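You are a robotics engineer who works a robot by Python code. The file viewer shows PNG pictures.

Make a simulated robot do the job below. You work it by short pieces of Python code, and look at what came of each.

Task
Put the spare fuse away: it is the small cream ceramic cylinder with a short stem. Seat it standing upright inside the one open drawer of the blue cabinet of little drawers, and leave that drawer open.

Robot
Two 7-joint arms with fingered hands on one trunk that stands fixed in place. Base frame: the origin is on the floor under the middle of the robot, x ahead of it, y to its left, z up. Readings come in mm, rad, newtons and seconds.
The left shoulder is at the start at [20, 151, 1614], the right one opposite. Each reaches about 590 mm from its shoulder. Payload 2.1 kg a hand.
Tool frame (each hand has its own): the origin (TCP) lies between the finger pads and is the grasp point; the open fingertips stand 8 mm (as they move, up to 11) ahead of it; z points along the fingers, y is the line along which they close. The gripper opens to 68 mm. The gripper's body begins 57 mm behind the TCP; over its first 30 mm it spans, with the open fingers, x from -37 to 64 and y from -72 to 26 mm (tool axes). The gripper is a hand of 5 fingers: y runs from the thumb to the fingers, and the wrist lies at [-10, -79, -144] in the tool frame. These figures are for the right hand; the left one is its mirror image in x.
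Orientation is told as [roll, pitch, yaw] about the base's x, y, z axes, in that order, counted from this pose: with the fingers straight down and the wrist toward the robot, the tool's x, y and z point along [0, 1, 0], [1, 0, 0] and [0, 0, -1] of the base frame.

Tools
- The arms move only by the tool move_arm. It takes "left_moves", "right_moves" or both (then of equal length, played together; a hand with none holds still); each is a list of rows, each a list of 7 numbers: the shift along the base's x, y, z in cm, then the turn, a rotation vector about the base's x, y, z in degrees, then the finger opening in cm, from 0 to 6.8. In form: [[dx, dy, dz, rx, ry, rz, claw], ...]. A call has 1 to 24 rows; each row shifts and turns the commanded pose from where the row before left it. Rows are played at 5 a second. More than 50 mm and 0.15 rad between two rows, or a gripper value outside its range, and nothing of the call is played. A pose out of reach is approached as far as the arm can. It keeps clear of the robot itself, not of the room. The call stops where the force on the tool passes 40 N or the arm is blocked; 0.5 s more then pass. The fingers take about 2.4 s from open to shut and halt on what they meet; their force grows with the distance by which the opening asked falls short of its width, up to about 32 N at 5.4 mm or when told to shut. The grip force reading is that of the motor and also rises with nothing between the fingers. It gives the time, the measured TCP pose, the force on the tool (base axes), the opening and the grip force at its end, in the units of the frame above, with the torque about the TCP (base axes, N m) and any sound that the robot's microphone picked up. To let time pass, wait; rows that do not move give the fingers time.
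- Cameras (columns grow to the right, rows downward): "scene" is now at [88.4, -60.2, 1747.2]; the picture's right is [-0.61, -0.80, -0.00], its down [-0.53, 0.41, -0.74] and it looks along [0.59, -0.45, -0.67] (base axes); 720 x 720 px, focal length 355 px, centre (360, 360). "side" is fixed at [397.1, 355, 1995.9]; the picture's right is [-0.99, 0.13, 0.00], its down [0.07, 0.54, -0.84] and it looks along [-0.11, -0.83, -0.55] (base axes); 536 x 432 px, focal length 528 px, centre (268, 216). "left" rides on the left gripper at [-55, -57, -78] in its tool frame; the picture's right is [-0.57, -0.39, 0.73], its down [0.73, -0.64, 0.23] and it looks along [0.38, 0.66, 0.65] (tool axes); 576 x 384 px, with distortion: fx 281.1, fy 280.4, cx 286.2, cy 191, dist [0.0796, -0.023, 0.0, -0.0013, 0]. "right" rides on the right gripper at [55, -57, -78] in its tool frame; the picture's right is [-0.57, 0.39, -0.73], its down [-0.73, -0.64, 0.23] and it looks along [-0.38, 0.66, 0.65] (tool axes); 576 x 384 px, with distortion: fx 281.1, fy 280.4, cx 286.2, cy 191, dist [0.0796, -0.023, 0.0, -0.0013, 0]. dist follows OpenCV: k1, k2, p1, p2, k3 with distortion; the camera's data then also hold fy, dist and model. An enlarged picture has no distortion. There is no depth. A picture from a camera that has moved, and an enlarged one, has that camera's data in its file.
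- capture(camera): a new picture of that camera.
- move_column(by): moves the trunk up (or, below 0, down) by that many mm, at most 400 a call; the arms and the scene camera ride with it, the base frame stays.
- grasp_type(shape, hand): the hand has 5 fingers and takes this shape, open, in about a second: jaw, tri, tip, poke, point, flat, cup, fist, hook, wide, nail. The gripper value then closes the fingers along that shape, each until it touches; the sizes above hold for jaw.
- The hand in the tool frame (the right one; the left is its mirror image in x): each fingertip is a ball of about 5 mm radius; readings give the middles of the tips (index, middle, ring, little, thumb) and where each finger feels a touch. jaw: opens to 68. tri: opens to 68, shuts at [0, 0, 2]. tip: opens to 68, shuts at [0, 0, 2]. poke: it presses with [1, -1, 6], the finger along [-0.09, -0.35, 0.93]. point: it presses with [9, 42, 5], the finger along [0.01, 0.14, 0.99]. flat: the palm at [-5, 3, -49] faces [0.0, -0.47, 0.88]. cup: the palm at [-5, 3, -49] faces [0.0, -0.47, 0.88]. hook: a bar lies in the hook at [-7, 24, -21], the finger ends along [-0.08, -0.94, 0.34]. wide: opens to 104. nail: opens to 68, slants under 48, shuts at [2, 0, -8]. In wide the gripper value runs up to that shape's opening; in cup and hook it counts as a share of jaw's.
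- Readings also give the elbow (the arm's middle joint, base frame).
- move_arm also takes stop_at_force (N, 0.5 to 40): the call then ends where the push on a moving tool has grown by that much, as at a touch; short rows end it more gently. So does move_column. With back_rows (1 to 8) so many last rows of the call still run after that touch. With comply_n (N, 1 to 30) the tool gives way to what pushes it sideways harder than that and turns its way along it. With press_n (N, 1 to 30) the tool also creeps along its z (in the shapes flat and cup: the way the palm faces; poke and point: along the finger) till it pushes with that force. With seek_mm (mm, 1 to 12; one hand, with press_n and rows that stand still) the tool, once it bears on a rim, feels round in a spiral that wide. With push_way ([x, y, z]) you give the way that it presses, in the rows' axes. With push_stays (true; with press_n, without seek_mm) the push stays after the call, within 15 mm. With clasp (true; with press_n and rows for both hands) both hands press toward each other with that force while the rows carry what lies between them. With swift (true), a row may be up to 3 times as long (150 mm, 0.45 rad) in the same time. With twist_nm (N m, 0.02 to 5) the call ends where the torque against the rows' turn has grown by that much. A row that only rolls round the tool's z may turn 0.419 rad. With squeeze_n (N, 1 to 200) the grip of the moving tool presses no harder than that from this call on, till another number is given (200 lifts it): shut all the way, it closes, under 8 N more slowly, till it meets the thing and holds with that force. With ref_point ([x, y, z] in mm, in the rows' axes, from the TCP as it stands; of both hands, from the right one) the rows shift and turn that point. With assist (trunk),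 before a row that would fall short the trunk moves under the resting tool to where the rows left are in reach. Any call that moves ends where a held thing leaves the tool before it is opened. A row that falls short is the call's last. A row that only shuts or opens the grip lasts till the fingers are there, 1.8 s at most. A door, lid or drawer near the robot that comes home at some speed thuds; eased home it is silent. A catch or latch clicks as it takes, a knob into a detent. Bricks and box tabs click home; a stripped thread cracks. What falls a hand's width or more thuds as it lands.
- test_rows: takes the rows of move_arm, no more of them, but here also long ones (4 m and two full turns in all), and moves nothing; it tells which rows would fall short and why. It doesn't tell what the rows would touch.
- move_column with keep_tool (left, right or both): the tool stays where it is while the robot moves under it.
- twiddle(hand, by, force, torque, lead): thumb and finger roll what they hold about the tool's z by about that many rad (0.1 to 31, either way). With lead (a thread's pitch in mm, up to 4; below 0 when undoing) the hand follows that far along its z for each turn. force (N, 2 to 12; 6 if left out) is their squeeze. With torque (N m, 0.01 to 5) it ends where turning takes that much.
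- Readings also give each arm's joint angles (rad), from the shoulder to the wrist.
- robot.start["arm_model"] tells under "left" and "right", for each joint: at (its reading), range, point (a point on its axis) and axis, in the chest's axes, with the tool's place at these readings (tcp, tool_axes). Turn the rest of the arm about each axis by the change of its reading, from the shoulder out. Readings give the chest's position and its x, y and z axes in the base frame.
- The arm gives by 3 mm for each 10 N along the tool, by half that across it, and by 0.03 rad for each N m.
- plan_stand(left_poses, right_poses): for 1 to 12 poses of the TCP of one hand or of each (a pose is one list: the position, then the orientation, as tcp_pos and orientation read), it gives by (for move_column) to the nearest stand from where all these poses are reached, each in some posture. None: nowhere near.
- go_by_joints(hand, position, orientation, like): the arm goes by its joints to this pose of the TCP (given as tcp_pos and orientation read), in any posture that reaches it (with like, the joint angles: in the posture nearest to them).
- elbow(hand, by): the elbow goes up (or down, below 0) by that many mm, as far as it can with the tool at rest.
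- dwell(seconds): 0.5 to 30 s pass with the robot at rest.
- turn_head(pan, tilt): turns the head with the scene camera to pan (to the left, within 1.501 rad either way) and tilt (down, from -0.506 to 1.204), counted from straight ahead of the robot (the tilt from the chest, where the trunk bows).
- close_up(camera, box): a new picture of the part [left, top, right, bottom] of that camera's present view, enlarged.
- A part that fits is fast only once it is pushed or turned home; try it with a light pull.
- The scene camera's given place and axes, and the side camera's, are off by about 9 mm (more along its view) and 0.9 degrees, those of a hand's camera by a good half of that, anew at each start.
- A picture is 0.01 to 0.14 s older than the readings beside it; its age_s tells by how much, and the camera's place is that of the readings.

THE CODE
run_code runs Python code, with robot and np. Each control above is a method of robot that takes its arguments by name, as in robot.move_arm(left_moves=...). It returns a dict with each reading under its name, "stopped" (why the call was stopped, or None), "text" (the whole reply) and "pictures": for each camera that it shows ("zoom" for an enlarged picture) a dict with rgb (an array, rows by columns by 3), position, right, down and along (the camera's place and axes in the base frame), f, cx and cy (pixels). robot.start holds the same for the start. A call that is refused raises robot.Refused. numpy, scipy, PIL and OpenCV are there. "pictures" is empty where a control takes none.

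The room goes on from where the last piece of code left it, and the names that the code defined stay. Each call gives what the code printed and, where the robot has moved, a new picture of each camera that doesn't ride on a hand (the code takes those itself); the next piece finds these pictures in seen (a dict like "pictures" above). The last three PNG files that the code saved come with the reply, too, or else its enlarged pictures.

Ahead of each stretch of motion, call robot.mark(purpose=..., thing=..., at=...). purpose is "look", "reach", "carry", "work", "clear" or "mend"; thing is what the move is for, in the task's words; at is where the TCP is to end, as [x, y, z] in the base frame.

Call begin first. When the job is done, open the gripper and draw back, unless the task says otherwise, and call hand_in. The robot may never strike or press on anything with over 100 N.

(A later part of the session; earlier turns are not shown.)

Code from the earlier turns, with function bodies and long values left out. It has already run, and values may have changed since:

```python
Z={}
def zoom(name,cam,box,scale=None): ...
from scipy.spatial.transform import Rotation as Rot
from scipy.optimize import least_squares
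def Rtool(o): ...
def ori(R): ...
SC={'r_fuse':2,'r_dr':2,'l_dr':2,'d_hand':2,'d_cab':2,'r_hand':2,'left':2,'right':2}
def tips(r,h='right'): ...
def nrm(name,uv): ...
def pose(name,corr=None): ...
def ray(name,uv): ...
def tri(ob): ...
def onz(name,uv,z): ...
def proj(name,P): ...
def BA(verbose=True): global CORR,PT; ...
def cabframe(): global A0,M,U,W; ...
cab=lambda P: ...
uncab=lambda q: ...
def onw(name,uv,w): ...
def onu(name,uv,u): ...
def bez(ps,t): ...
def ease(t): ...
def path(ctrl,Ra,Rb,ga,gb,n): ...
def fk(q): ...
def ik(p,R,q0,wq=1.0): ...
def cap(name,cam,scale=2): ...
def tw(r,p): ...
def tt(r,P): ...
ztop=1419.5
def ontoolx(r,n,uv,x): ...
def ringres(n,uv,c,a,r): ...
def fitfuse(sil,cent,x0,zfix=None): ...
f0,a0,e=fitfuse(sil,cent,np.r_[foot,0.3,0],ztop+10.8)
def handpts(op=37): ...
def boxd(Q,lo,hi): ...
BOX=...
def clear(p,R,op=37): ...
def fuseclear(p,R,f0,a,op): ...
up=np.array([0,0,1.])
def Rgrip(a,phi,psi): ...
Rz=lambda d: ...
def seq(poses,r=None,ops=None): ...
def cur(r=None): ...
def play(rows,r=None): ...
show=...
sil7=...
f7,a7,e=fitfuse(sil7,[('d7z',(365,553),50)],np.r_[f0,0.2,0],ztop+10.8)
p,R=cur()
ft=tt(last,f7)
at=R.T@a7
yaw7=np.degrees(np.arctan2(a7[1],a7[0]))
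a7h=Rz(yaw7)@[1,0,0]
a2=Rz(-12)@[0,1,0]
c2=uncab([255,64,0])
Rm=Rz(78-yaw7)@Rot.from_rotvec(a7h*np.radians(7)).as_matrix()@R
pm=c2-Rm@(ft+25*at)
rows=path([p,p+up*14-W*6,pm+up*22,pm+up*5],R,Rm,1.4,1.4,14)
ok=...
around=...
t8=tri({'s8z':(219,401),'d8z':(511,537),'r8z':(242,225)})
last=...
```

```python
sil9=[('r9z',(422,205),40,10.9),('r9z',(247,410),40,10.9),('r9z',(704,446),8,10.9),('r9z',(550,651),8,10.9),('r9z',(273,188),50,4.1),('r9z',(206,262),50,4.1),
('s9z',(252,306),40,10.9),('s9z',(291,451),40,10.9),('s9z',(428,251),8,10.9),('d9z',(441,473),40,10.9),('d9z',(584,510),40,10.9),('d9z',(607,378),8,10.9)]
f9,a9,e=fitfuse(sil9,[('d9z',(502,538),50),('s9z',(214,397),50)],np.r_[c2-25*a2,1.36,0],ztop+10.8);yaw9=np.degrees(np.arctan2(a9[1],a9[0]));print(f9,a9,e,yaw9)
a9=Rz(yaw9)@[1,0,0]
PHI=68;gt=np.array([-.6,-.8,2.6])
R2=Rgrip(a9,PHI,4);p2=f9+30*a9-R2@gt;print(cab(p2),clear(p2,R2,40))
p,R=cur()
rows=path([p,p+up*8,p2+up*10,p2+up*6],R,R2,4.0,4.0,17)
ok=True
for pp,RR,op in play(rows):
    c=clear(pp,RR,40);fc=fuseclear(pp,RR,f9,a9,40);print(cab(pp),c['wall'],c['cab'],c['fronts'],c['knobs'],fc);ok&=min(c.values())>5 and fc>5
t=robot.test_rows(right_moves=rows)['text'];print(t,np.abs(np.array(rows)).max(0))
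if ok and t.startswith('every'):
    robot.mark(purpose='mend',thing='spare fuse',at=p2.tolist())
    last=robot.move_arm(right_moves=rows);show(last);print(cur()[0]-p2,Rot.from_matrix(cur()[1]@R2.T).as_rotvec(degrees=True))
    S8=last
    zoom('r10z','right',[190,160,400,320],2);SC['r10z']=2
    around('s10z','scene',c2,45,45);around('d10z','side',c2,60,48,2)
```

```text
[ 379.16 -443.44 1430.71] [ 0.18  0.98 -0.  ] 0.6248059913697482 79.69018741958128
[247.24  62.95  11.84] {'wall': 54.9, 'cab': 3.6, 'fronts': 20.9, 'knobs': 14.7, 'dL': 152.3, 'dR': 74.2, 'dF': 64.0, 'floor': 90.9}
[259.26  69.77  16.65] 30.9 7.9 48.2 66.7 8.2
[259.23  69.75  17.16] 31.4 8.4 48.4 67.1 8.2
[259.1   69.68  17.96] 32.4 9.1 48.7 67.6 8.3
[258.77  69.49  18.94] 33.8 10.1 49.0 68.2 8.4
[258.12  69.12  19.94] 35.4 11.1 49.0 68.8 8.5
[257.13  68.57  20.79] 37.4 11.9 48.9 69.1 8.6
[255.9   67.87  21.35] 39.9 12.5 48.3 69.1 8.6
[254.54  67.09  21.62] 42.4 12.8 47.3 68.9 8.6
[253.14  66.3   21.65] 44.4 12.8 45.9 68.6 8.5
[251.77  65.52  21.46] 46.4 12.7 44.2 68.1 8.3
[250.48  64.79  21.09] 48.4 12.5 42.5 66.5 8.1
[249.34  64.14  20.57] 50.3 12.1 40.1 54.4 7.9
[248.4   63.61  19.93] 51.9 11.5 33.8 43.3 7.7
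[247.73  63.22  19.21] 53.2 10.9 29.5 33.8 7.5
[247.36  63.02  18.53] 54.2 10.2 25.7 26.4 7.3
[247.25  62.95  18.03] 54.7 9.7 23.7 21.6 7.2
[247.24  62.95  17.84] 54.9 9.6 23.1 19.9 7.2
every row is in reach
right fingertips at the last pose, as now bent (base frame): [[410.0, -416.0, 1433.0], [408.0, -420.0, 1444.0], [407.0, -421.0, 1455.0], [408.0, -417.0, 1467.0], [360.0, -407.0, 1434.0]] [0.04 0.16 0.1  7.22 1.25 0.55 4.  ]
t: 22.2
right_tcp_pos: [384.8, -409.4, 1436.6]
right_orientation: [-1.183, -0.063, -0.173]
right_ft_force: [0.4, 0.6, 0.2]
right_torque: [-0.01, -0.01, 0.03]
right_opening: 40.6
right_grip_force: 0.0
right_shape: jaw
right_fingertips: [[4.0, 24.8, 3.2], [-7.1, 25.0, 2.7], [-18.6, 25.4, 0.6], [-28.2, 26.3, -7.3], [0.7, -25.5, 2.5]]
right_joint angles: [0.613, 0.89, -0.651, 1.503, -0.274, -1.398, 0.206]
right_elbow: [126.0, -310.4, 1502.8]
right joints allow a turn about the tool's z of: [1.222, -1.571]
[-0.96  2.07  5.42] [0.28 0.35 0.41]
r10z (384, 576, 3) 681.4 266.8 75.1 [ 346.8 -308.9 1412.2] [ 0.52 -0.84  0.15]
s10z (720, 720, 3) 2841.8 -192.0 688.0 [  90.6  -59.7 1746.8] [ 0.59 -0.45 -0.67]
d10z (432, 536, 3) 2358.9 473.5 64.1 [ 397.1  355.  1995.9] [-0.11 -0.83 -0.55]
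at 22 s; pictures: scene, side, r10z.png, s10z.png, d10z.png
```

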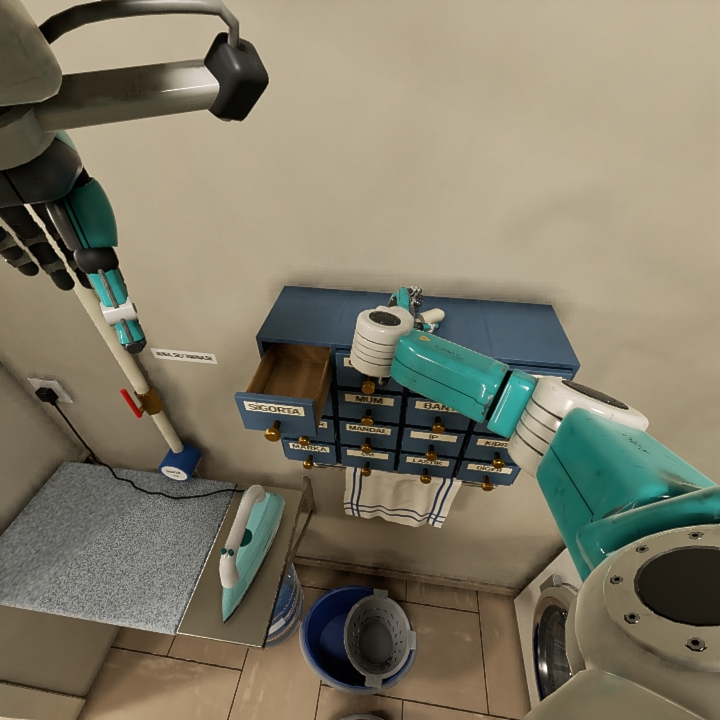

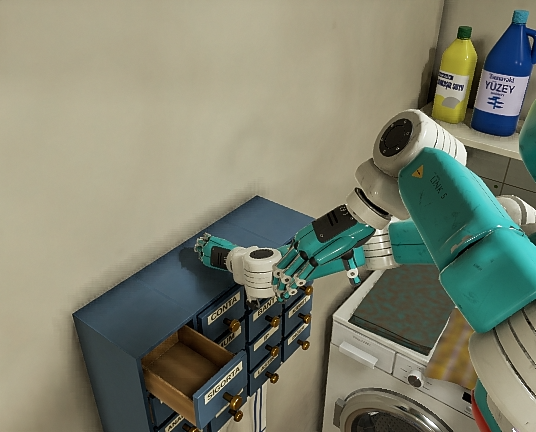

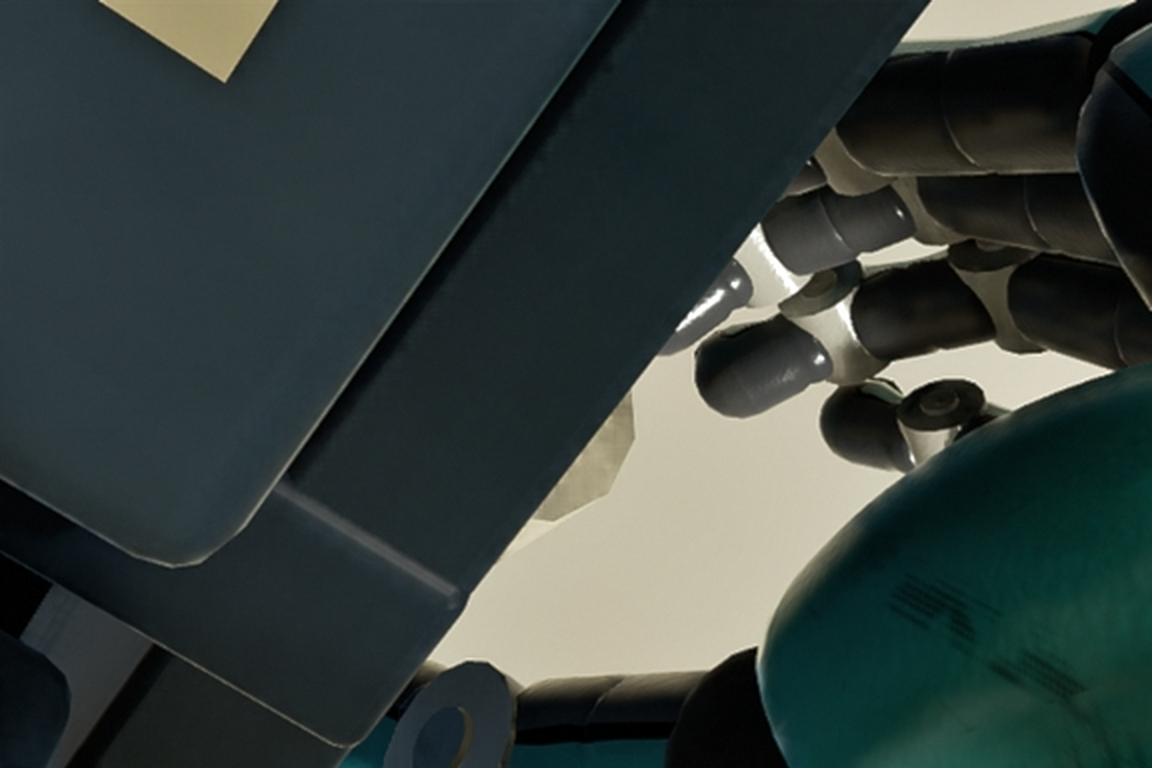

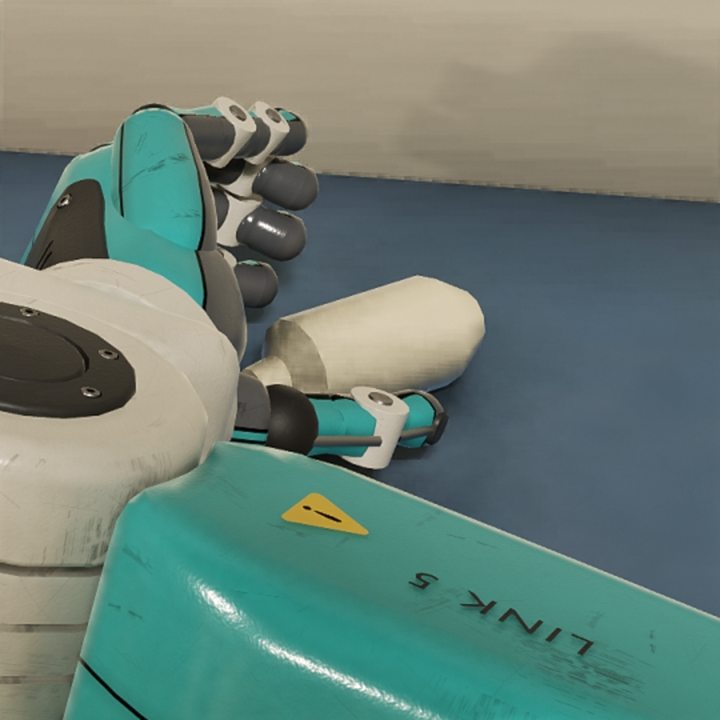

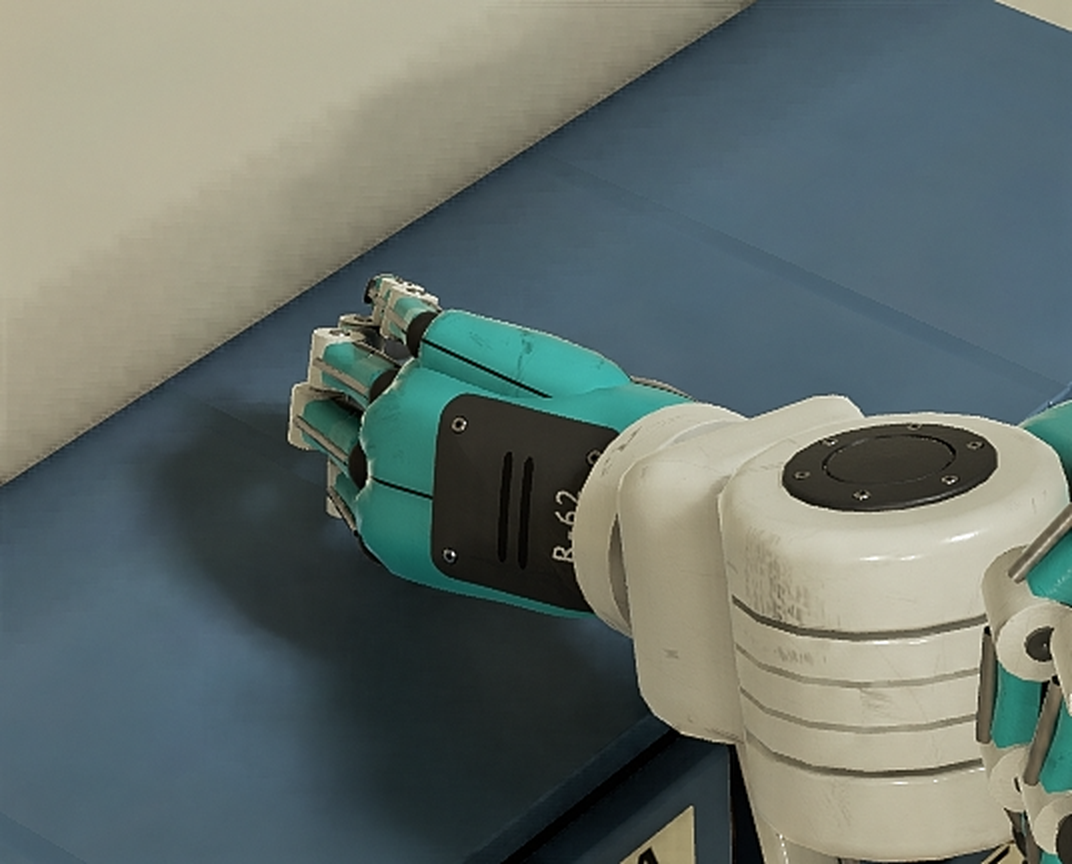

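```python
T=tips(S8)
for i,uv in enumerate([(254,284),(280,236),(293,187),(284,132),(418,419)]): print(proj('s10z',T[i]),uv)
for uv,s_ in [((416,275),8),((278,319),40)]: print(ringres('s10z',uv,f9+s_*a9,a9,10.9))
print('grip point in tool',tt(S8,f9+30*a9))
for uv in [(634,436),(609,491),(553,521),(632,390)]:
    o,d=ray('r10z',uv);c=f9+40*a9;P=o+d*((c-o)@a9)/(d@a9);print(P-c,np.linalg.norm(P-c))
print('edge',cab(onw('r10z',(930,0),0)),cab(onw('r10z',(468,598),0)))
print(proj('r10z',T[2]),(742,370))
```

```text
[255.   288.48] (254, 284)
[278.34 239.51] (280, 236)
[296.66 186.4 ] (293, 187)
[287.6  136.35] (284, 132)
[413.1  425.05] (418, 419)
[-0.28 -0.13 -0.11]
[-0.21 -0.22  0.04]
grip point in tool [3.77 0.15 6.41]
[ 2.17 -0.39 11.77] 11.970395040060213
[-3.33  0.61 11.32] 11.812681518403219
[-8.06  1.47  7.9 ] 11.380614582810741
[ 5.82 -1.06 10.27] 11.848309820606843
edge [201.01   0.     0.82] [225.42  -0.     0.95]
[731.65 372.03] (742, 370)
at 22 s; pictures: none, as the robot has not moved
```

```python
p,R=cur();dlt=p2-p+up*0.3;print(dlt)
robot.mark(purpose='mend',thing='spare fuse',at=p2.tolist())
last=robot.move_arm(right_moves=path([p,p+dlt],R,R,4.0,3.0,3),stop_at_force=3);show(last);print(cur()[0]-p2,tt(last,f9+30*a9))
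if not last['stopped'] and abs(cur()[0][2]-p2[2])<1.5:
    last=robot.move_arm(right_moves=[[0,0,0,0,0,0,1.4],[0,0,0,0,0,0,1.4]],squeeze_n=6);show(last)
S9=last
zoom('r11z','right',[190,160,400,320],2);SC['r11z']=2
around('s11z','scene',c2,35,35)
```

```text
[ 0.96 -2.07 -5.12]
t: 23.1
right_tcp_pos: [386.5, -414.0, 1432.1]
right_orientation: [-1.185, -0.063, -0.173]
right_ft_force: [0.9, 0.5, 0.3]
right_torque: [0.04, -0.01, 0.02]
right_opening: 27.8
right_grip_force: 0.1
right_shape: jaw
right_fingertips: [[4.7, 18.7, 2.7], [-6.9, 19.4, 3.1], [-18.6, 20.3, 0.4], [-27.8, 22.5, -7.9], [0.2, -16.0, 1.9]]
right_joint angles: [0.607, 0.883, -0.654, 1.475, -0.284, -1.375, 0.222]
right_elbow: [121.3, -309.4, 1502.5]
right joints allow a turn about the tool's z of: [1.222, -1.571]
[ 0.74 -2.53  0.92] [ 1.07 -2.03  0.73]
t: 24.5
right_tcp_pos: [384.9, -412.4, 1431.4]
right_orientation: [-1.185, -0.063, -0.173]
right_ft_force: [-1.3, 0.4, 0.2]
right_mean force: [0.19, 0.04, 0.0]
right_torque: [-0.02, -0.01, 0.01]
right_opening: 17.3
right_grip_force: 6.0
right_shape: jaw
right_fingertips: [[3.8, 12.7, 2.5], [-7.5, 13.3, 2.9], [-18.0, 8.1, -0.4], [-28.4, 10.1, -7.9], [0.9, -13.9, 1.8]]
right_touch: [[2.5, 10.6, 2.2], [-6.4, 10.6, 2.8], -, -, [-0.1, -10.5, 2.5]]
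right_joint angles: [0.604, 0.887, -0.653, 1.478, -0.283, -1.375, 0.222]
right_elbow: [122.6, -313.0, 1501.1]
right joints allow a turn about the tool's z of: [1.222, -1.571]
r11z (384, 576, 3) 681.4 266.8 75.1 [ 346.  -310.3 1406.9] [ 0.52 -0.84  0.15]
s11z (720, 720, 3) 3653.8 -349.7 781.7 [  90.6  -59.8 1746.8] [ 0.59 -0.45 -0.67]
at 25 s; pictures: scene, side, r11z.png, s11z.png
```

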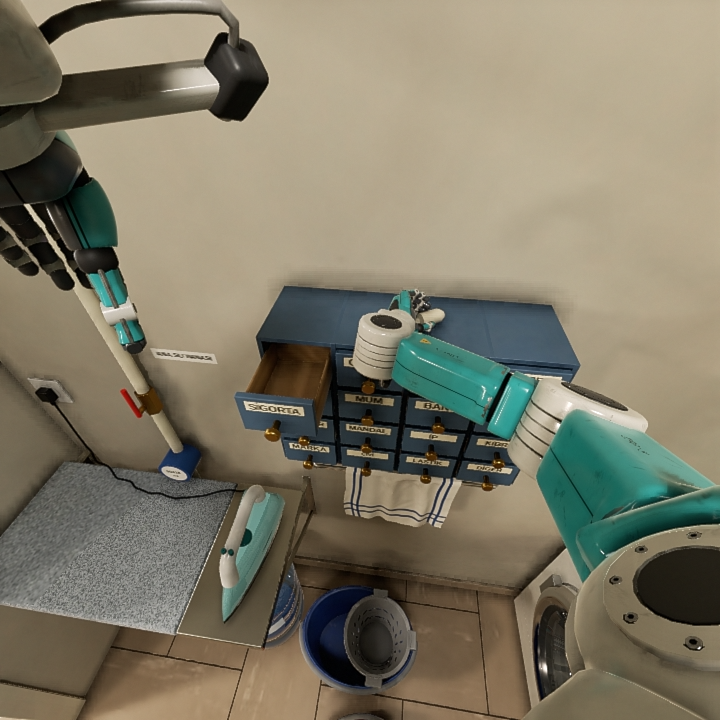

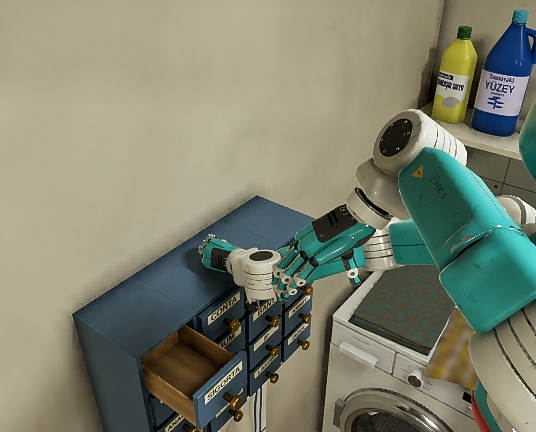

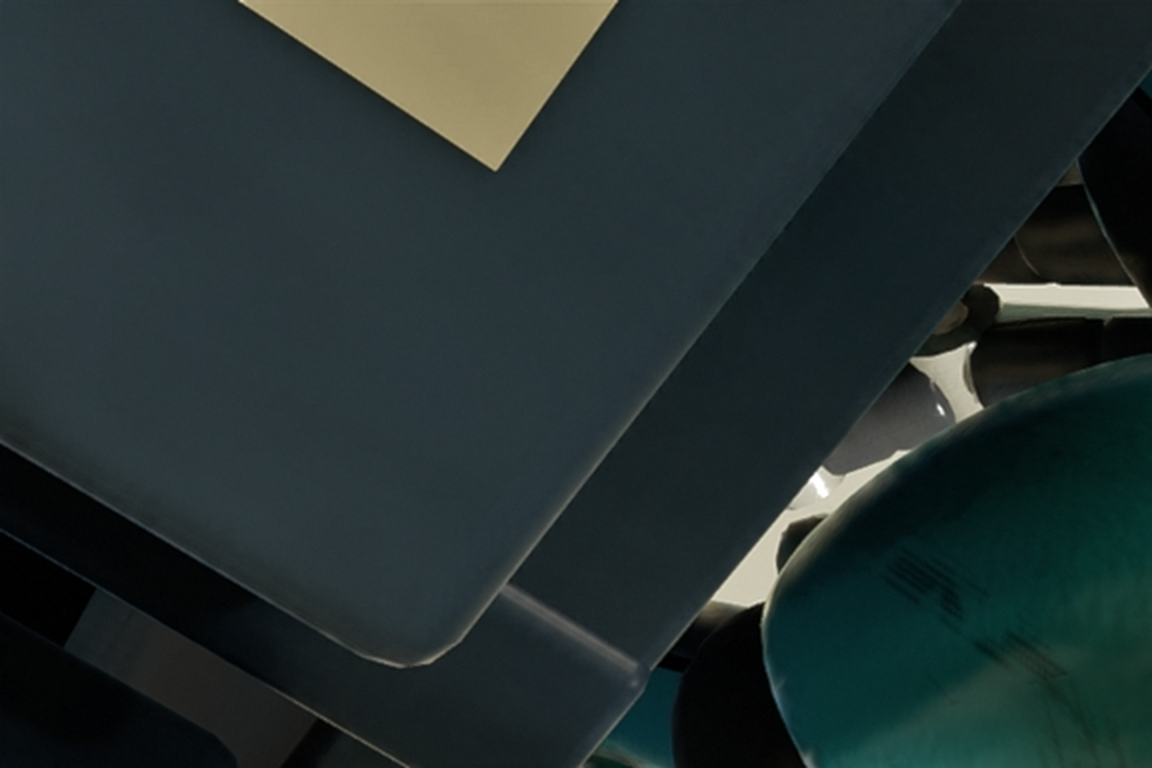

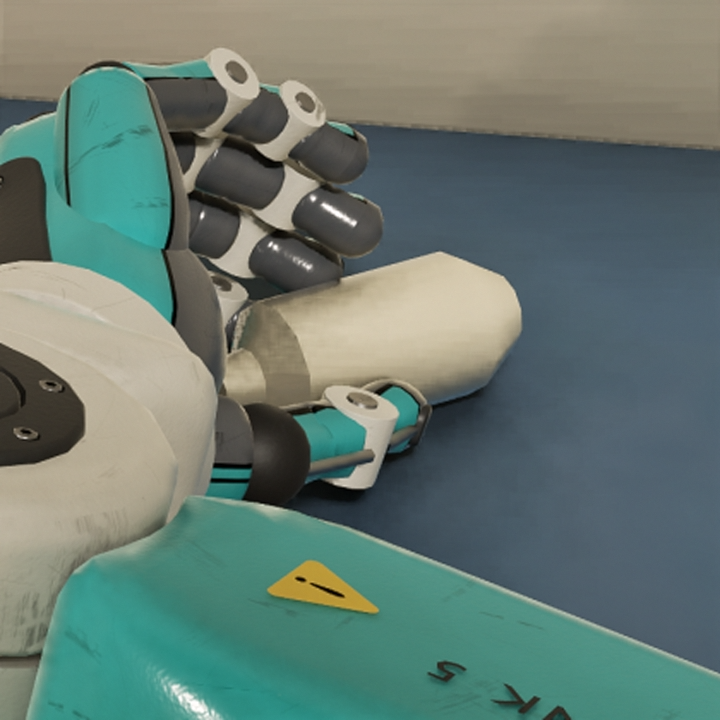

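```python
p,R=cur();at=R.T@a9;ft=tt(last,f9);print(at,ft,ft+30*at)
def Rup(at,yaw):
    # tool orientation that makes the fuse axis vertical, tool y at this heading
    y=np.array([0,1.,0]);y=y-at*(y@at);y/=np.linalg.norm(y)
    B=np.array([y,np.cross(at,y),at]).T;Y=Rz(yaw)@[1,0,0]
    return np.array([Y,np.cross(up,Y),up]).T@B.T
for yaw in (-45,-35,-25,-15,-5,5,15):
    R3=Rup(at,yaw);best=[]
    for u_ in range(40,66,2):
        for w_ in range(-70,-44,2):
            p3=uncab([u_,w_,-71.6])-R3@ft
            c=min(min(v for k,v in clear(p3+up*h,R3,40).items() if k!='floor') for h in (0,15,30));best.append((c,u_,w_))
    print(yaw,max(best))
```

```text
[ 0.38  0.01 -0.93] [-11.26  -0.35  29.5 ] [ 0.04 -0.14  1.71]
-45 (9.6, 46, -54)
-35 (9.5, 52, -56)
-25 (9.1, 58, -58)
-15 (9.5, 64, -60)
-5 (11.0, 62, -62)
5 (12.2, 58, -66)
15 (10.7, 58, -68)
at 25 s; pictures: none, as the robot has not moved
```

```python
YAW3=-3;R3=Rup(at,YAW3);f3=uncab([60,-62,-71.6]);p3=f3-R3@ft;ph=p3+up*72
print(clear(p3,R3,40))
def path2(ctrl,Ra,Rb,g,n,r0,r1):
    ts=np.linspace(0,1,400);P=np.array([bez(ctrl,t) for t in ts]);s=np.r_[0,np.cumsum(np.linalg.norm(np.diff(P,axis=0),axis=1))];s/=s[-1]
    rv=Rot.from_matrix(Rb@Ra.T).as_rotvec(degrees=True);rows=[];pp=P[0];pe=0
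    for i in range(1,n+1):
        e=ease(i/n);q=np.array([np.interp(e,s,P[:,j]) for j in range(3)]);er=ease(np.clip((i/n-r0)/(r1-r0),0,1))
        rows.append([float(v) for v in [*((q-pp)/10),*(rv*(er-pe)),g]]);pp=q;pe=er
    return rows
rows=path2([p,p+up*55,ph+up*50,ph],R,R3,1.4,21,0.04,0.92)
ok=True
for pp,RR,op in play(rows):
    c=clear(pp,RR,22);Q=np.array([cab(pp+RR@(ft+s_*at)) for s_ in (8,25,40)]);fc=min((boxd(Q,*b)-11).min() for b in BOX.values())
    print(cab(pp),min(c.items(),key=lambda kv:kv[1]),round(fc,1));ok&=min(c.values())>3 and fc>0
t=robot.test_rows(right_moves=rows+[[0,0,-7.4,0,0,0,1.4]])['text'];print(t,np.abs(np.array(rows)).max(0))
if ok and t.startswith('every'):
    robot.mark(purpose='carry',thing='spare fuse',at=p3.tolist())
    last=robot.move_arm(right_moves=rows);show(last);print(cur()[0]-ph,Rot.from_matrix(cur()[1]@R3.T).as_rotvec(degrees=True))
    S10=last;cc=tw(last,ft+25*at)
    zoom('r12z','right',[170,170,380,310],2);SC['r12z']=2
    around('s12z','scene',cc,35,35);around('d12z','side',cc,45,36,2)
```

```text
{'wall': 159.1, 'cab': 10.5, 'fronts': 21.7, 'knobs': 64.9, 'dL': 19.8, 'dR': 12.5, 'dF': 12.9, 'floor': 19.6}
[248.45  62.95  13.74] ('cab', 4.7) 2.0
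[247.63  62.41  18.46] ('cab', 9.4) 6.3
[244.67  60.45  25.19] ('cab', 16.1) 12.1
[238.8   56.57  32.43] ('cab', 23.2) 17.9
[230.27  50.93  39.2 ] ('cab', 29.9) 22.8
[219.63  43.89  45.16] ('cab', 35.8) 26.6
[207.35  35.76  50.26] ('cab', 40.9) 29.3
[193.84  26.82  54.47] ('cab', 45.1) 31.1
[179.45  17.31  57.81] ('cab', 48.6) 32.0
[164.52   7.43  60.26] ('cab', 51.3) 32.3
[149.37  -2.59  61.81] ('cab', 53.2) 31.9
[134.32 -12.56  62.45] ('cab', 54.3) 31.3
[119.67 -22.25  62.13] ('cab', 54.2) 32.7
[105.75 -31.46  60.83] ('cab', 53.8) 36.0
[ 92.9  -39.96  58.47] ('cab', 52.6) 40.3
[ 81.51 -47.49  54.99] ('cab', 50.9) 44.8
[ 72.06 -53.74  50.31] ('cab', 48.7) 47.1
[ 65.19 -58.29  44.48] ('cab', 44.5) 39.4
[ 61.52 -60.72  38.3 ] ('cab', 40.4) 33.9
[ 60.5  -61.4   33.65] ('cab', 37.4) 31.2
[ 60.42 -61.44  31.97] ('cab', 36.2) 30.5
every row is in reach
right fingertips at the last pose, as now bent (base frame): [[444.0, -187.0, 1377.0], [443.0, -197.0, 1372.0], [438.0, -208.0, 1370.0], [439.0, -220.0, 1374.0], [417.0, -189.0, 1375.0]] [0.36 1.78 0.72 7.27 0.62 0.69 1.4 ]
t: 29.0
right_tcp_pos: [429.7, -191.3, 1449.8]
right_orientation: [0.38, -0.005, -0.054]
right_ft_force: [0.3, -0.6, -0.8]
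right_torque: [0.01, 0.01, 0.06]
right_opening: 17.8
right_grip_force: 5.9
right_shape: jaw
right_fingertips: [[3.8, 12.7, 2.5], [-6.7, 13.7, 2.0], [-18.0, 8.1, -0.4], [-27.7, 8.5, -8.2], [1.5, -13.3, 1.9]]
right_touch: [[2.4, 11.5, 2.1], [-5.2, 10.0, 1.6], -, -, [0.8, -11.6, 1.6]]
right_joint angles: [0.702, 0.469, -0.082, 1.546, 0.733, -1.497, 0.323]
right_elbow: [166.8, -247.2, 1479.9]
right joints allow a turn about the tool's z of: [1.745, -1.222]
[-0.02  0.08 -1.51] [-0.35  0.13 -0.1 ]
r12z (384, 576, 3) 777.8 317.6 58.1 [ 373.6 -164.8 1546.2] [ 0.66 -0.15 -0.74]
s12z (720, 720, 3) 3653.8 1172.6 401.1 [  91.1  -58.9 1746.9] [ 0.59 -0.45 -0.67]
d12z (432, 536, 3) 3145.2 696.8 -528.4 [ 397.1  355.  1995.9] [-0.11 -0.83 -0.55]
at 29 s; pictures: scene, side, r12z.png, s12z.png, d12z.png
```

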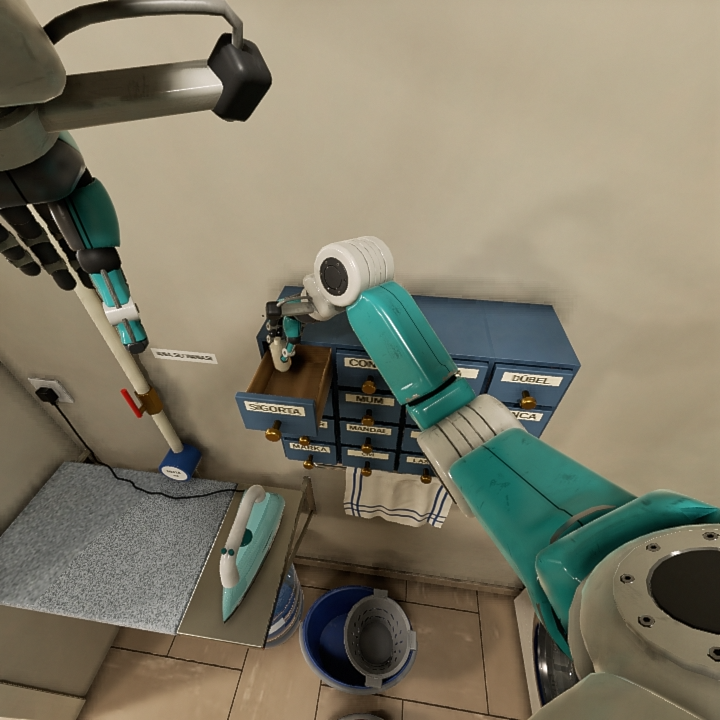

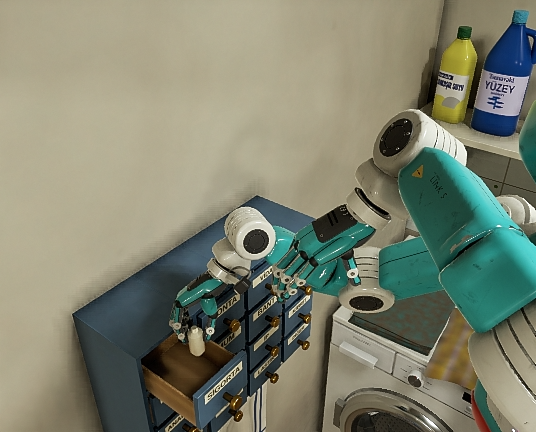

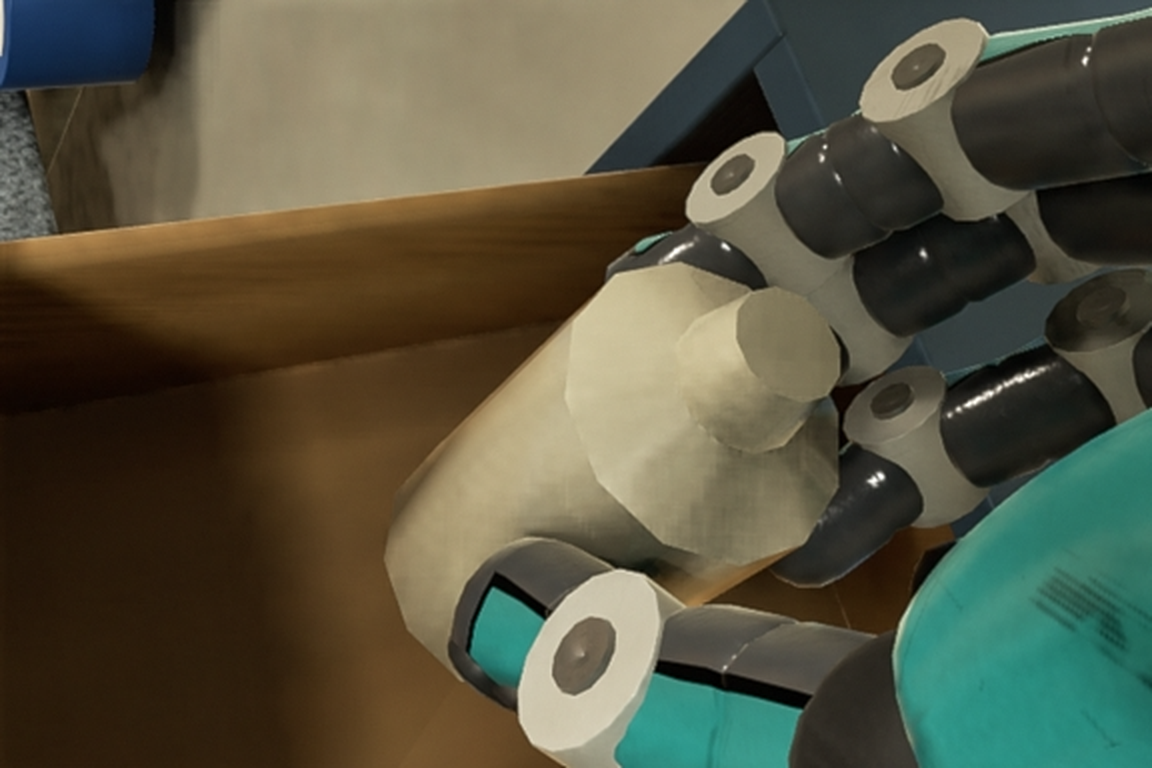

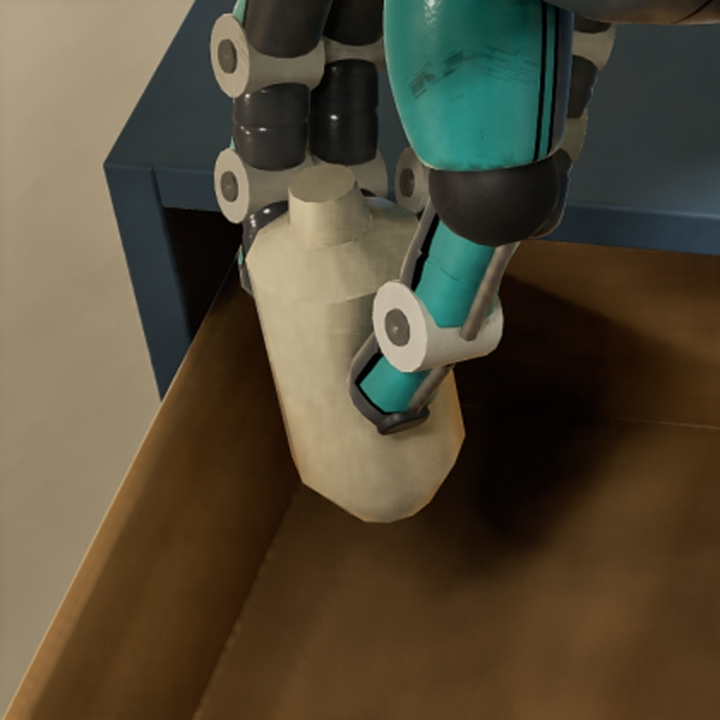

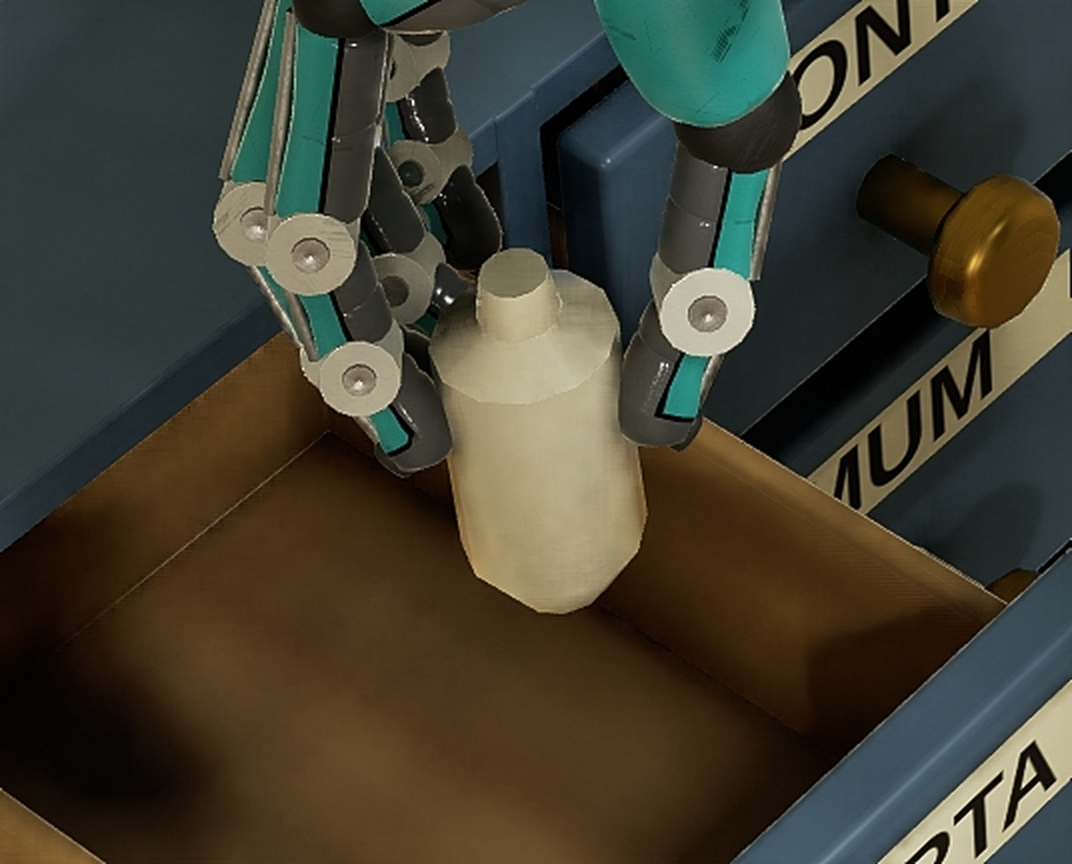

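```python
def fitup(edges,tops,x0):
    def un(x): a=np.array([x[3],x[4],1]);return x[:3],a/np.linalg.norm(a)
    def f(x):
        t,a=un(x);r=[]
        for j,(n,uvs) in enumerate(edges.items()):
            for uv in uvs:
                o,d=ray(n,uv);e=np.cross(a,d);e/=np.linalg.norm(e);r.append(abs((o-t)@e+x[5+j])-10.8)
            r.append(x[5+j]*.2)
        for n,uv in tops.items():
            o,d=ray(n,uv);v=t-o;r+=list(.3*(v-d*(v@d)))
        return np.array(r)
    s=least_squares(f,np.r_[x0,0,0,np.zeros(len(edges))]);return (*un(s.x),s.fun)
edges={'s12z':[(247,264),(302,483),(453,372),(466,436)],'d12z':[(430,345),(459,535),(621,325),(647,515)],'r12z':[(611,276),(400,492),(790,555),(690,607)]}
t12,a12,res=fitup(edges,{'s12z':(322,184),'d12z':(514,273),'r12z':(788,344)},tw(last,ft+50*at))
print(t12,np.degrees(a12[:2]),res);print('top',cab(t12),'foot',cab(t12-50*a12),'pred',cab(tw(last,ft+50*at)),cab(tw(last,ft)))
print('A',proj('s12z',PT['A']),(104,164),' floor BL',proj('s12z',PT['fBL']))
print('floor BR',cab(onz('d12z',(329,431),PT['fBL'][2])))
print('floor left edge',cab(onz('r12z',(20,413),PT['fBL'][2])),cab(onz('r12z',(560,320),PT['fBL'][2])))
around('l12z','left',cc,72,48,2);print(proj('l12z',t12),proj('l12z',t12-50*a12))
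```

```text
[ 430.63 -190.14 1471.45] [1.68 1.07] [-0.09 -0.05 -0.04 -0.09  0.04  0.15  0.25  0.16  0.25  0.04  0.19 -0.12  0.29 -0.21 -0.01  0.09  0.08  0.07 -0.02 -0.09  0.09 -0.16  0.06 -0.15]
top [ 58.9  -61.67  52.11] foot [ 60.6  -62.05   2.14] pred [ 59.85 -62.12  48.89] [ 60.15 -61.98  -1.11]
A [105.65 164.31] (104, 164)  floor BL [342.66 394.15]
floor BR [105.67  32.16 -71.57]
floor left edge [ 12.92 -78.84 -71.57] [ 13.42   2.16 -71.57]
l12z (384, 576, 3) 1147.2 -439.5 684.5 [ 240.3 -112.2 1724.6] [ 0.66  0.38 -0.65]
[500.43 260.68] [650.88 472.92]
at 29 s; pictures: l12z.png
```

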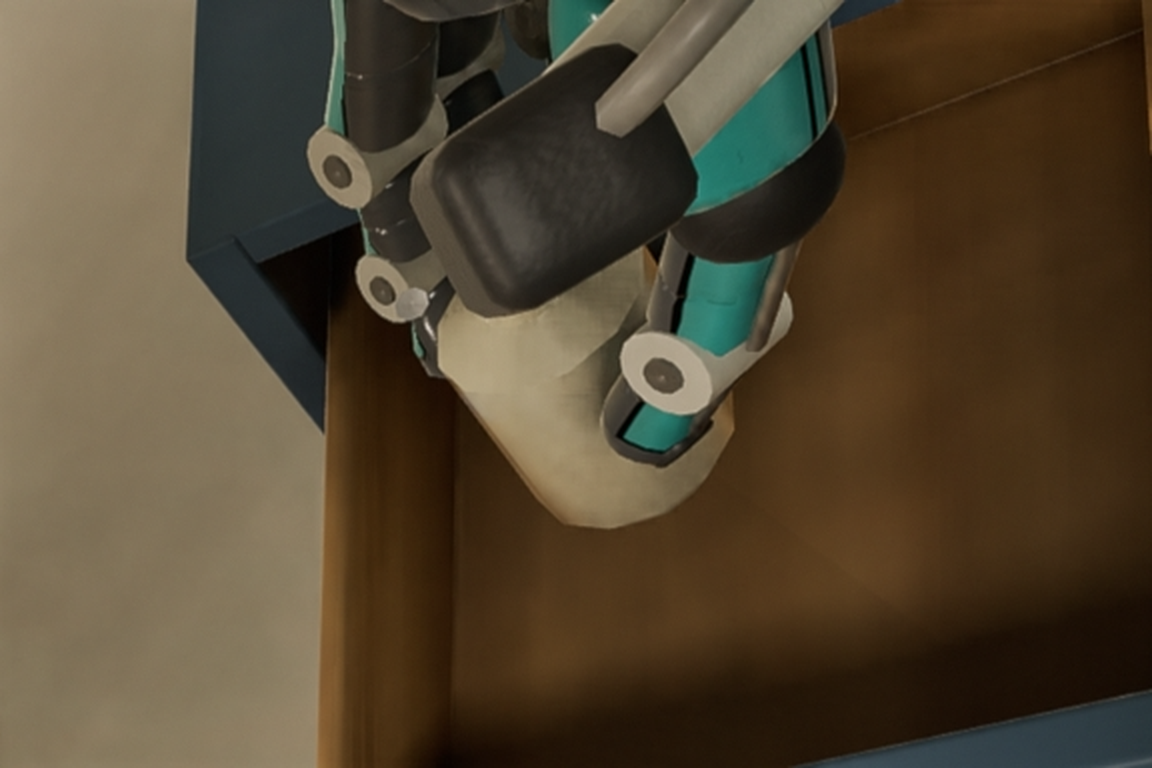

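```python
p,R=cur();rv=np.degrees(np.cross(a12,up));print(rv)
at2=R.T@a12;ft2=tt(last,t12-50*a12)
steps=[3,5,5,5,5,5,5,5,5,5,5,5,4.5,3.2,2.2,1.4]+[1.0]*8
rows=[[0,0,-s_/10,*(rv/10 if i<10 else [0,0,0]),1.4] for i,s_ in enumerate(steps)];rows=[[float(v) for v in r] for r in rows];print(sum(steps))
robot.mark(purpose='carry',thing='spare fuse',at=(p-up*73).tolist())
last=robot.move_arm(right_moves=rows,stop_at_force=2);show(last);print(cur()[0]-p,cab(tw(last,ft2)))
S11=last;cc=tw(last,ft2+25*at2)
zoom('r13z','right',[170,170,380,310],2);SC['r13z']=2
around('s13z','scene',cc,45,45);around('d13z','side',cc,55,44,2)
```

```text
[ 1.07 -1.68  0.  ]
77.3
t: 34.0
right_tcp_pos: [430.7, -191.4, 1378.6]
right_orientation: [0.403, -0.032, -0.054]
right_ft_force: [0.1, 1.1, 1.0]
right_torque: [-0.02, -0.02, -0.01]
right_opening: 16.0
right_grip_force: 5.7
right_shape: jaw
right_fingertips: [[4.3, 13.8, 3.3], [-6.6, 12.7, 3.5], [-18.0, 8.1, -0.4], [-27.7, 8.5, -8.2], [-0.5, -13.2, 2.2]]
right_touch: [[4.6, 11.3, 1.5], [-6.1, 9.8, 2.6], -, -, [-0.7, -10.4, 1.7]]
right_joint angles: [0.527, 0.426, -0.066, 1.431, 0.73, -1.222, 0.19]
right_elbow: [141.4, -239.1, 1456.6]
right joints allow a turn about the tool's z of: [1.745, -1.047]
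stopped in row 23 (right hand): the force on the tool changed by as much as was asked; the commanded pose now lies on the row's line, as far along as the tool got
[  1.   -0.1 -71.2] [ 58.97 -61.14 -69.05]
r13z (384, 576, 3) 777.8 317.6 58.1 [ 372.4 -167.1 1471. ] [ 0.68 -0.13 -0.72]
s13z (720, 720, 3) 2841.8 944.0 112.0 [  90.5  -58.8 1746.9] [ 0.59 -0.45 -0.67]
d13z (432, 536, 3) 2573.4 609.1 -553.9 [ 397.1  355.  1995.9] [-0.11 -0.83 -0.55]
at 34 s; pictures: scene, side, r13z.png, s13z.png, d13z.png
```

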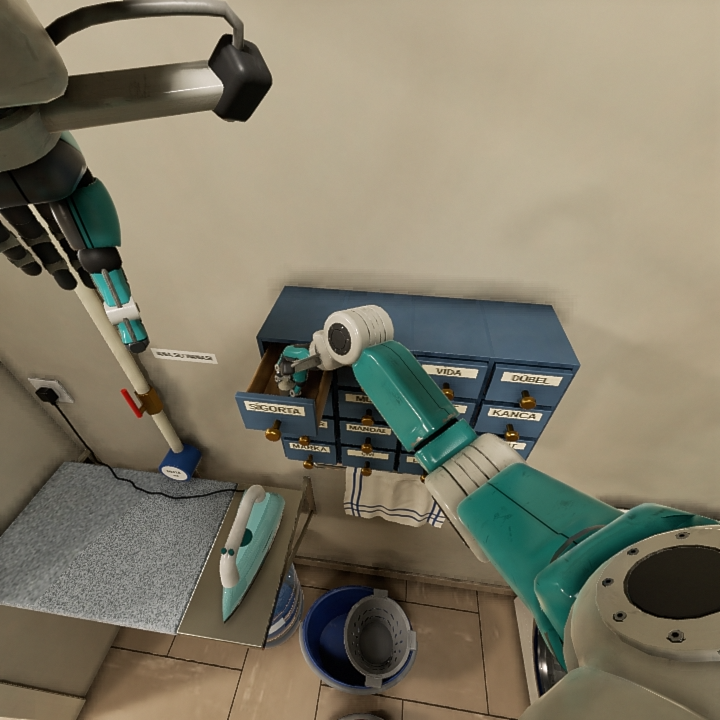

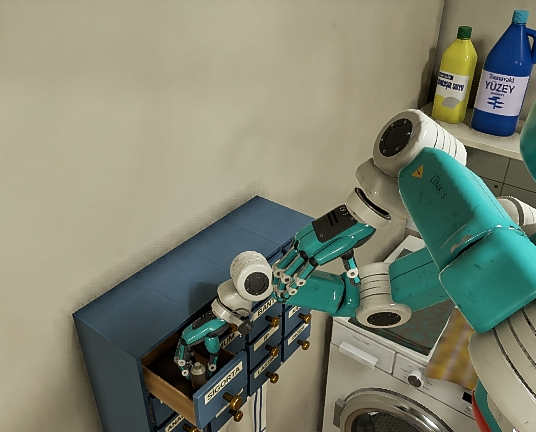

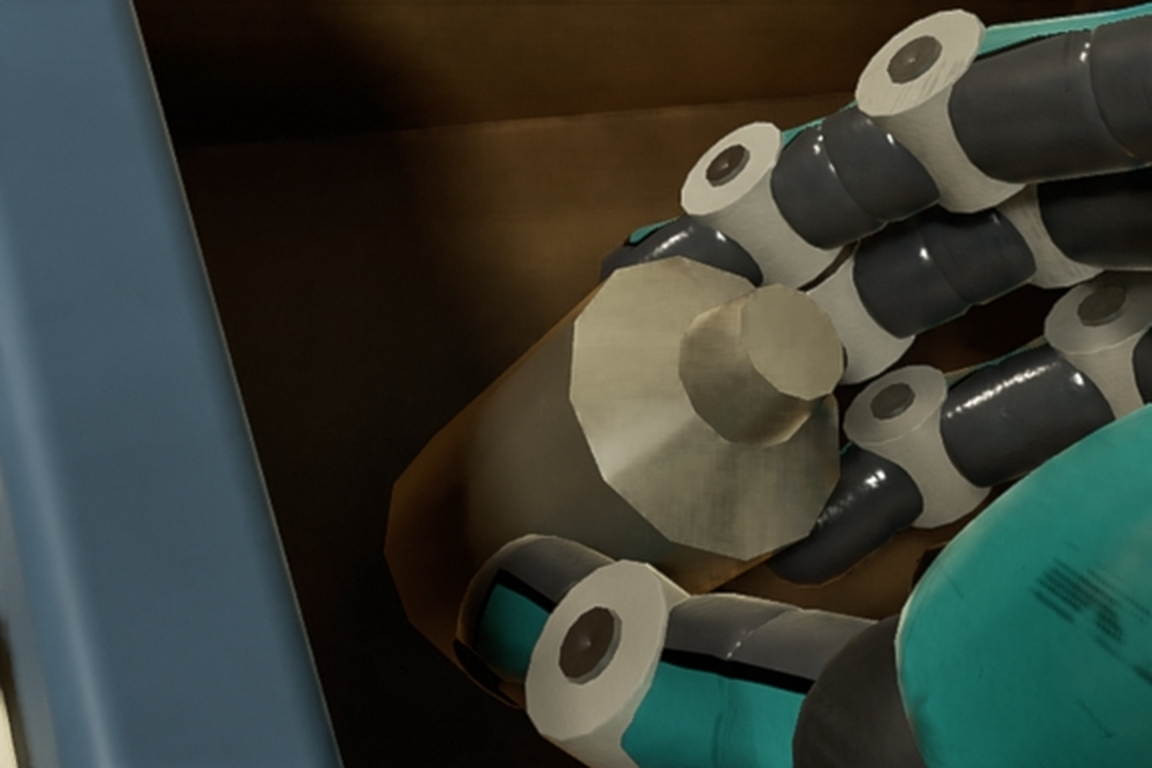

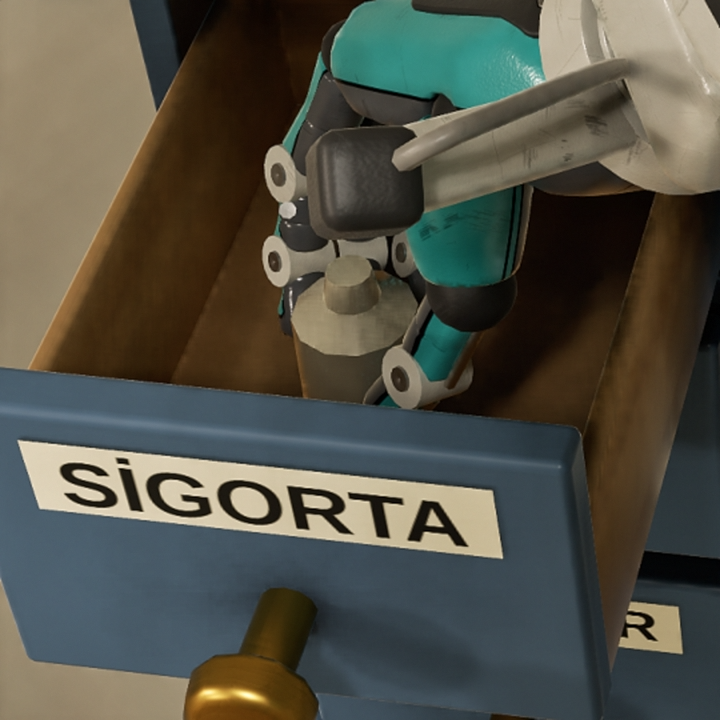

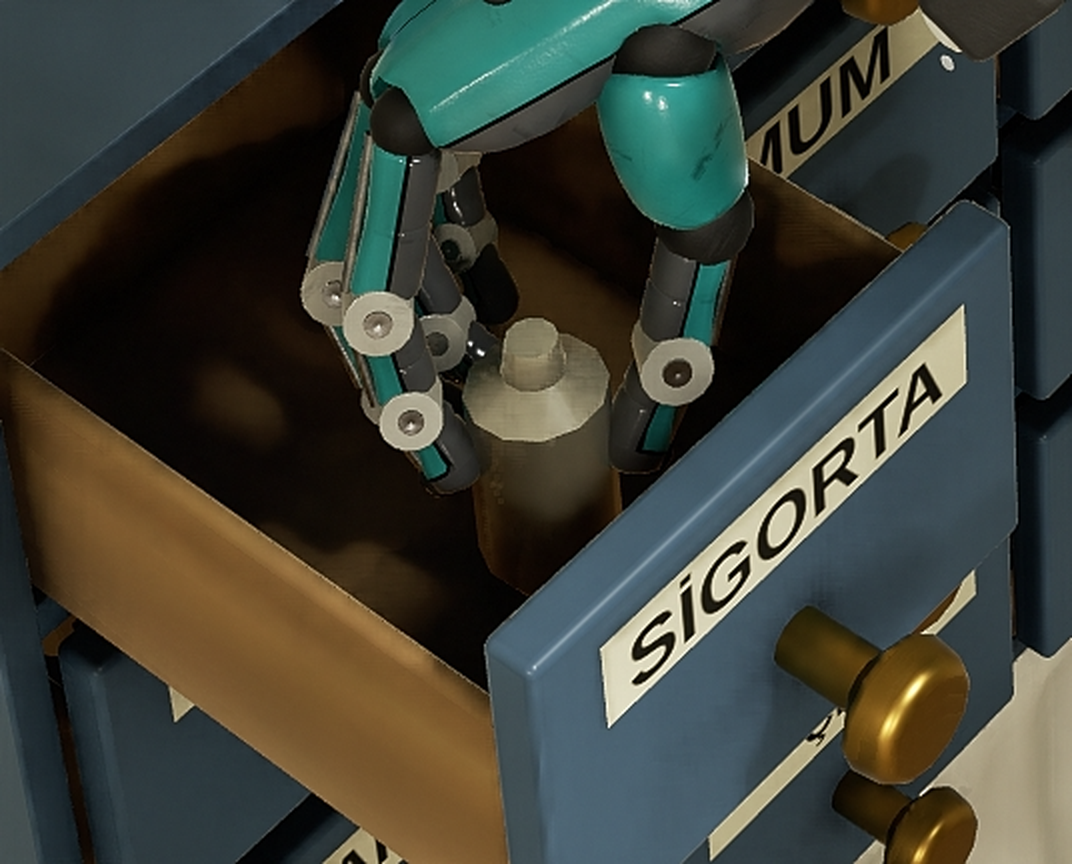

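```python
edges={'s13z':[(291,325),(303,395)],'d13z':[(464,395),(479,545),(609,376),(621,505)],'r13z':[(600,286),(396,482),(770,555),(692,595)]}
t13,a13,res=fitup(edges,{'s13z':(349,270),'d13z':(531,338),'r13z':(795,342)},tw(last,ft2+50*at2))
print(np.degrees(a13[:2]),res);print('top',cab(t13),'foot',cab(t13-50*a13))
print('label',proj('d13z',PT['lTL']),(600,650),proj('d13z',PT['lTR']),(964,304))
print(clear(*cur(),40))
if np.degrees(np.linalg.norm(a13[:2]))<4 and abs(cab(t13)[2]+21.3)<2:
    robot.mark(purpose='clear',thing='spare fuse',at=cur()[0].tolist())
    last=robot.move_arm(right_moves=[[0,0,0,0,0,0,o] for o in (1.9,2.3,2.7,3.1,3.6,4.0)]);show(last)
    S12=last
    zoom('r14z','right',[170,170,380,310],2);SC['r14z']=2
    around('s14z','scene',cc,45,45);around('d14z','side',cc,55,44,2)
```

```text
[-0.28 -1.07] [-0.09  0.1  -0.02 -0.01  0.09 -0.04  0.15  0.14 -0.04 -0.12  0.07 -0.25 -0.13  0.13  0.1   0.08  0.16 -0.08  0.08 -0.19  0.   -0.16]
top [ 58.76 -60.05 -21.79] foot [ 57.93 -60.54 -71.79]
label [602.38 639.92] (600, 650) [964.5  298.07] (964, 304)
{'wall': 158.5, 'cab': 9.9, 'fronts': 20.3, 'knobs': 62.3, 'dL': 19.4, 'dR': 12.2, 'dF': 13.5, 'floor': 19.2}
t: 36.5
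right_tcp_pos: [430.7, -191.1, 1378.3]
right_orientation: [0.402, -0.032, -0.054]
right_ft_force: [0.0, 0.2, -0.1]
right_mean force: [-0.11, 0.17, 0.14]
right_torque: [0.01, -0.01, -0.04]
right_opening: 39.2
right_grip_force: 0.0
right_shape: jaw
right_fingertips: [[4.5, 25.0, 3.4], [-7.8, 23.3, 3.2], [-18.5, 24.6, -0.4], [-27.4, 24.5, -8.5], [-0.5, -24.3, 2.4]]
right_joint angles: [0.525, 0.426, -0.066, 1.433, 0.73, -1.222, 0.19]
right_elbow: [142.5, -238.1, 1453.2]
right joints allow a turn about the tool's z of: [1.745, -1.047]
r14z (384, 576, 3) 777.8 317.6 58.1 [ 372.5 -166.8 1470.7] [ 0.68 -0.13 -0.72]
s14z (720, 720, 3) 2841.8 944.0 112.0 [  90.8  -58.9 1746.9] [ 0.59 -0.45 -0.67]
d14z (432, 536, 3) 2573.4 609.1 -553.9 [ 397.1  355.  1995.9] [-0.11 -0.83 -0.55]
at 36 s; pictures: scene, side, r14z.png, s14z.png, d14z.png
```

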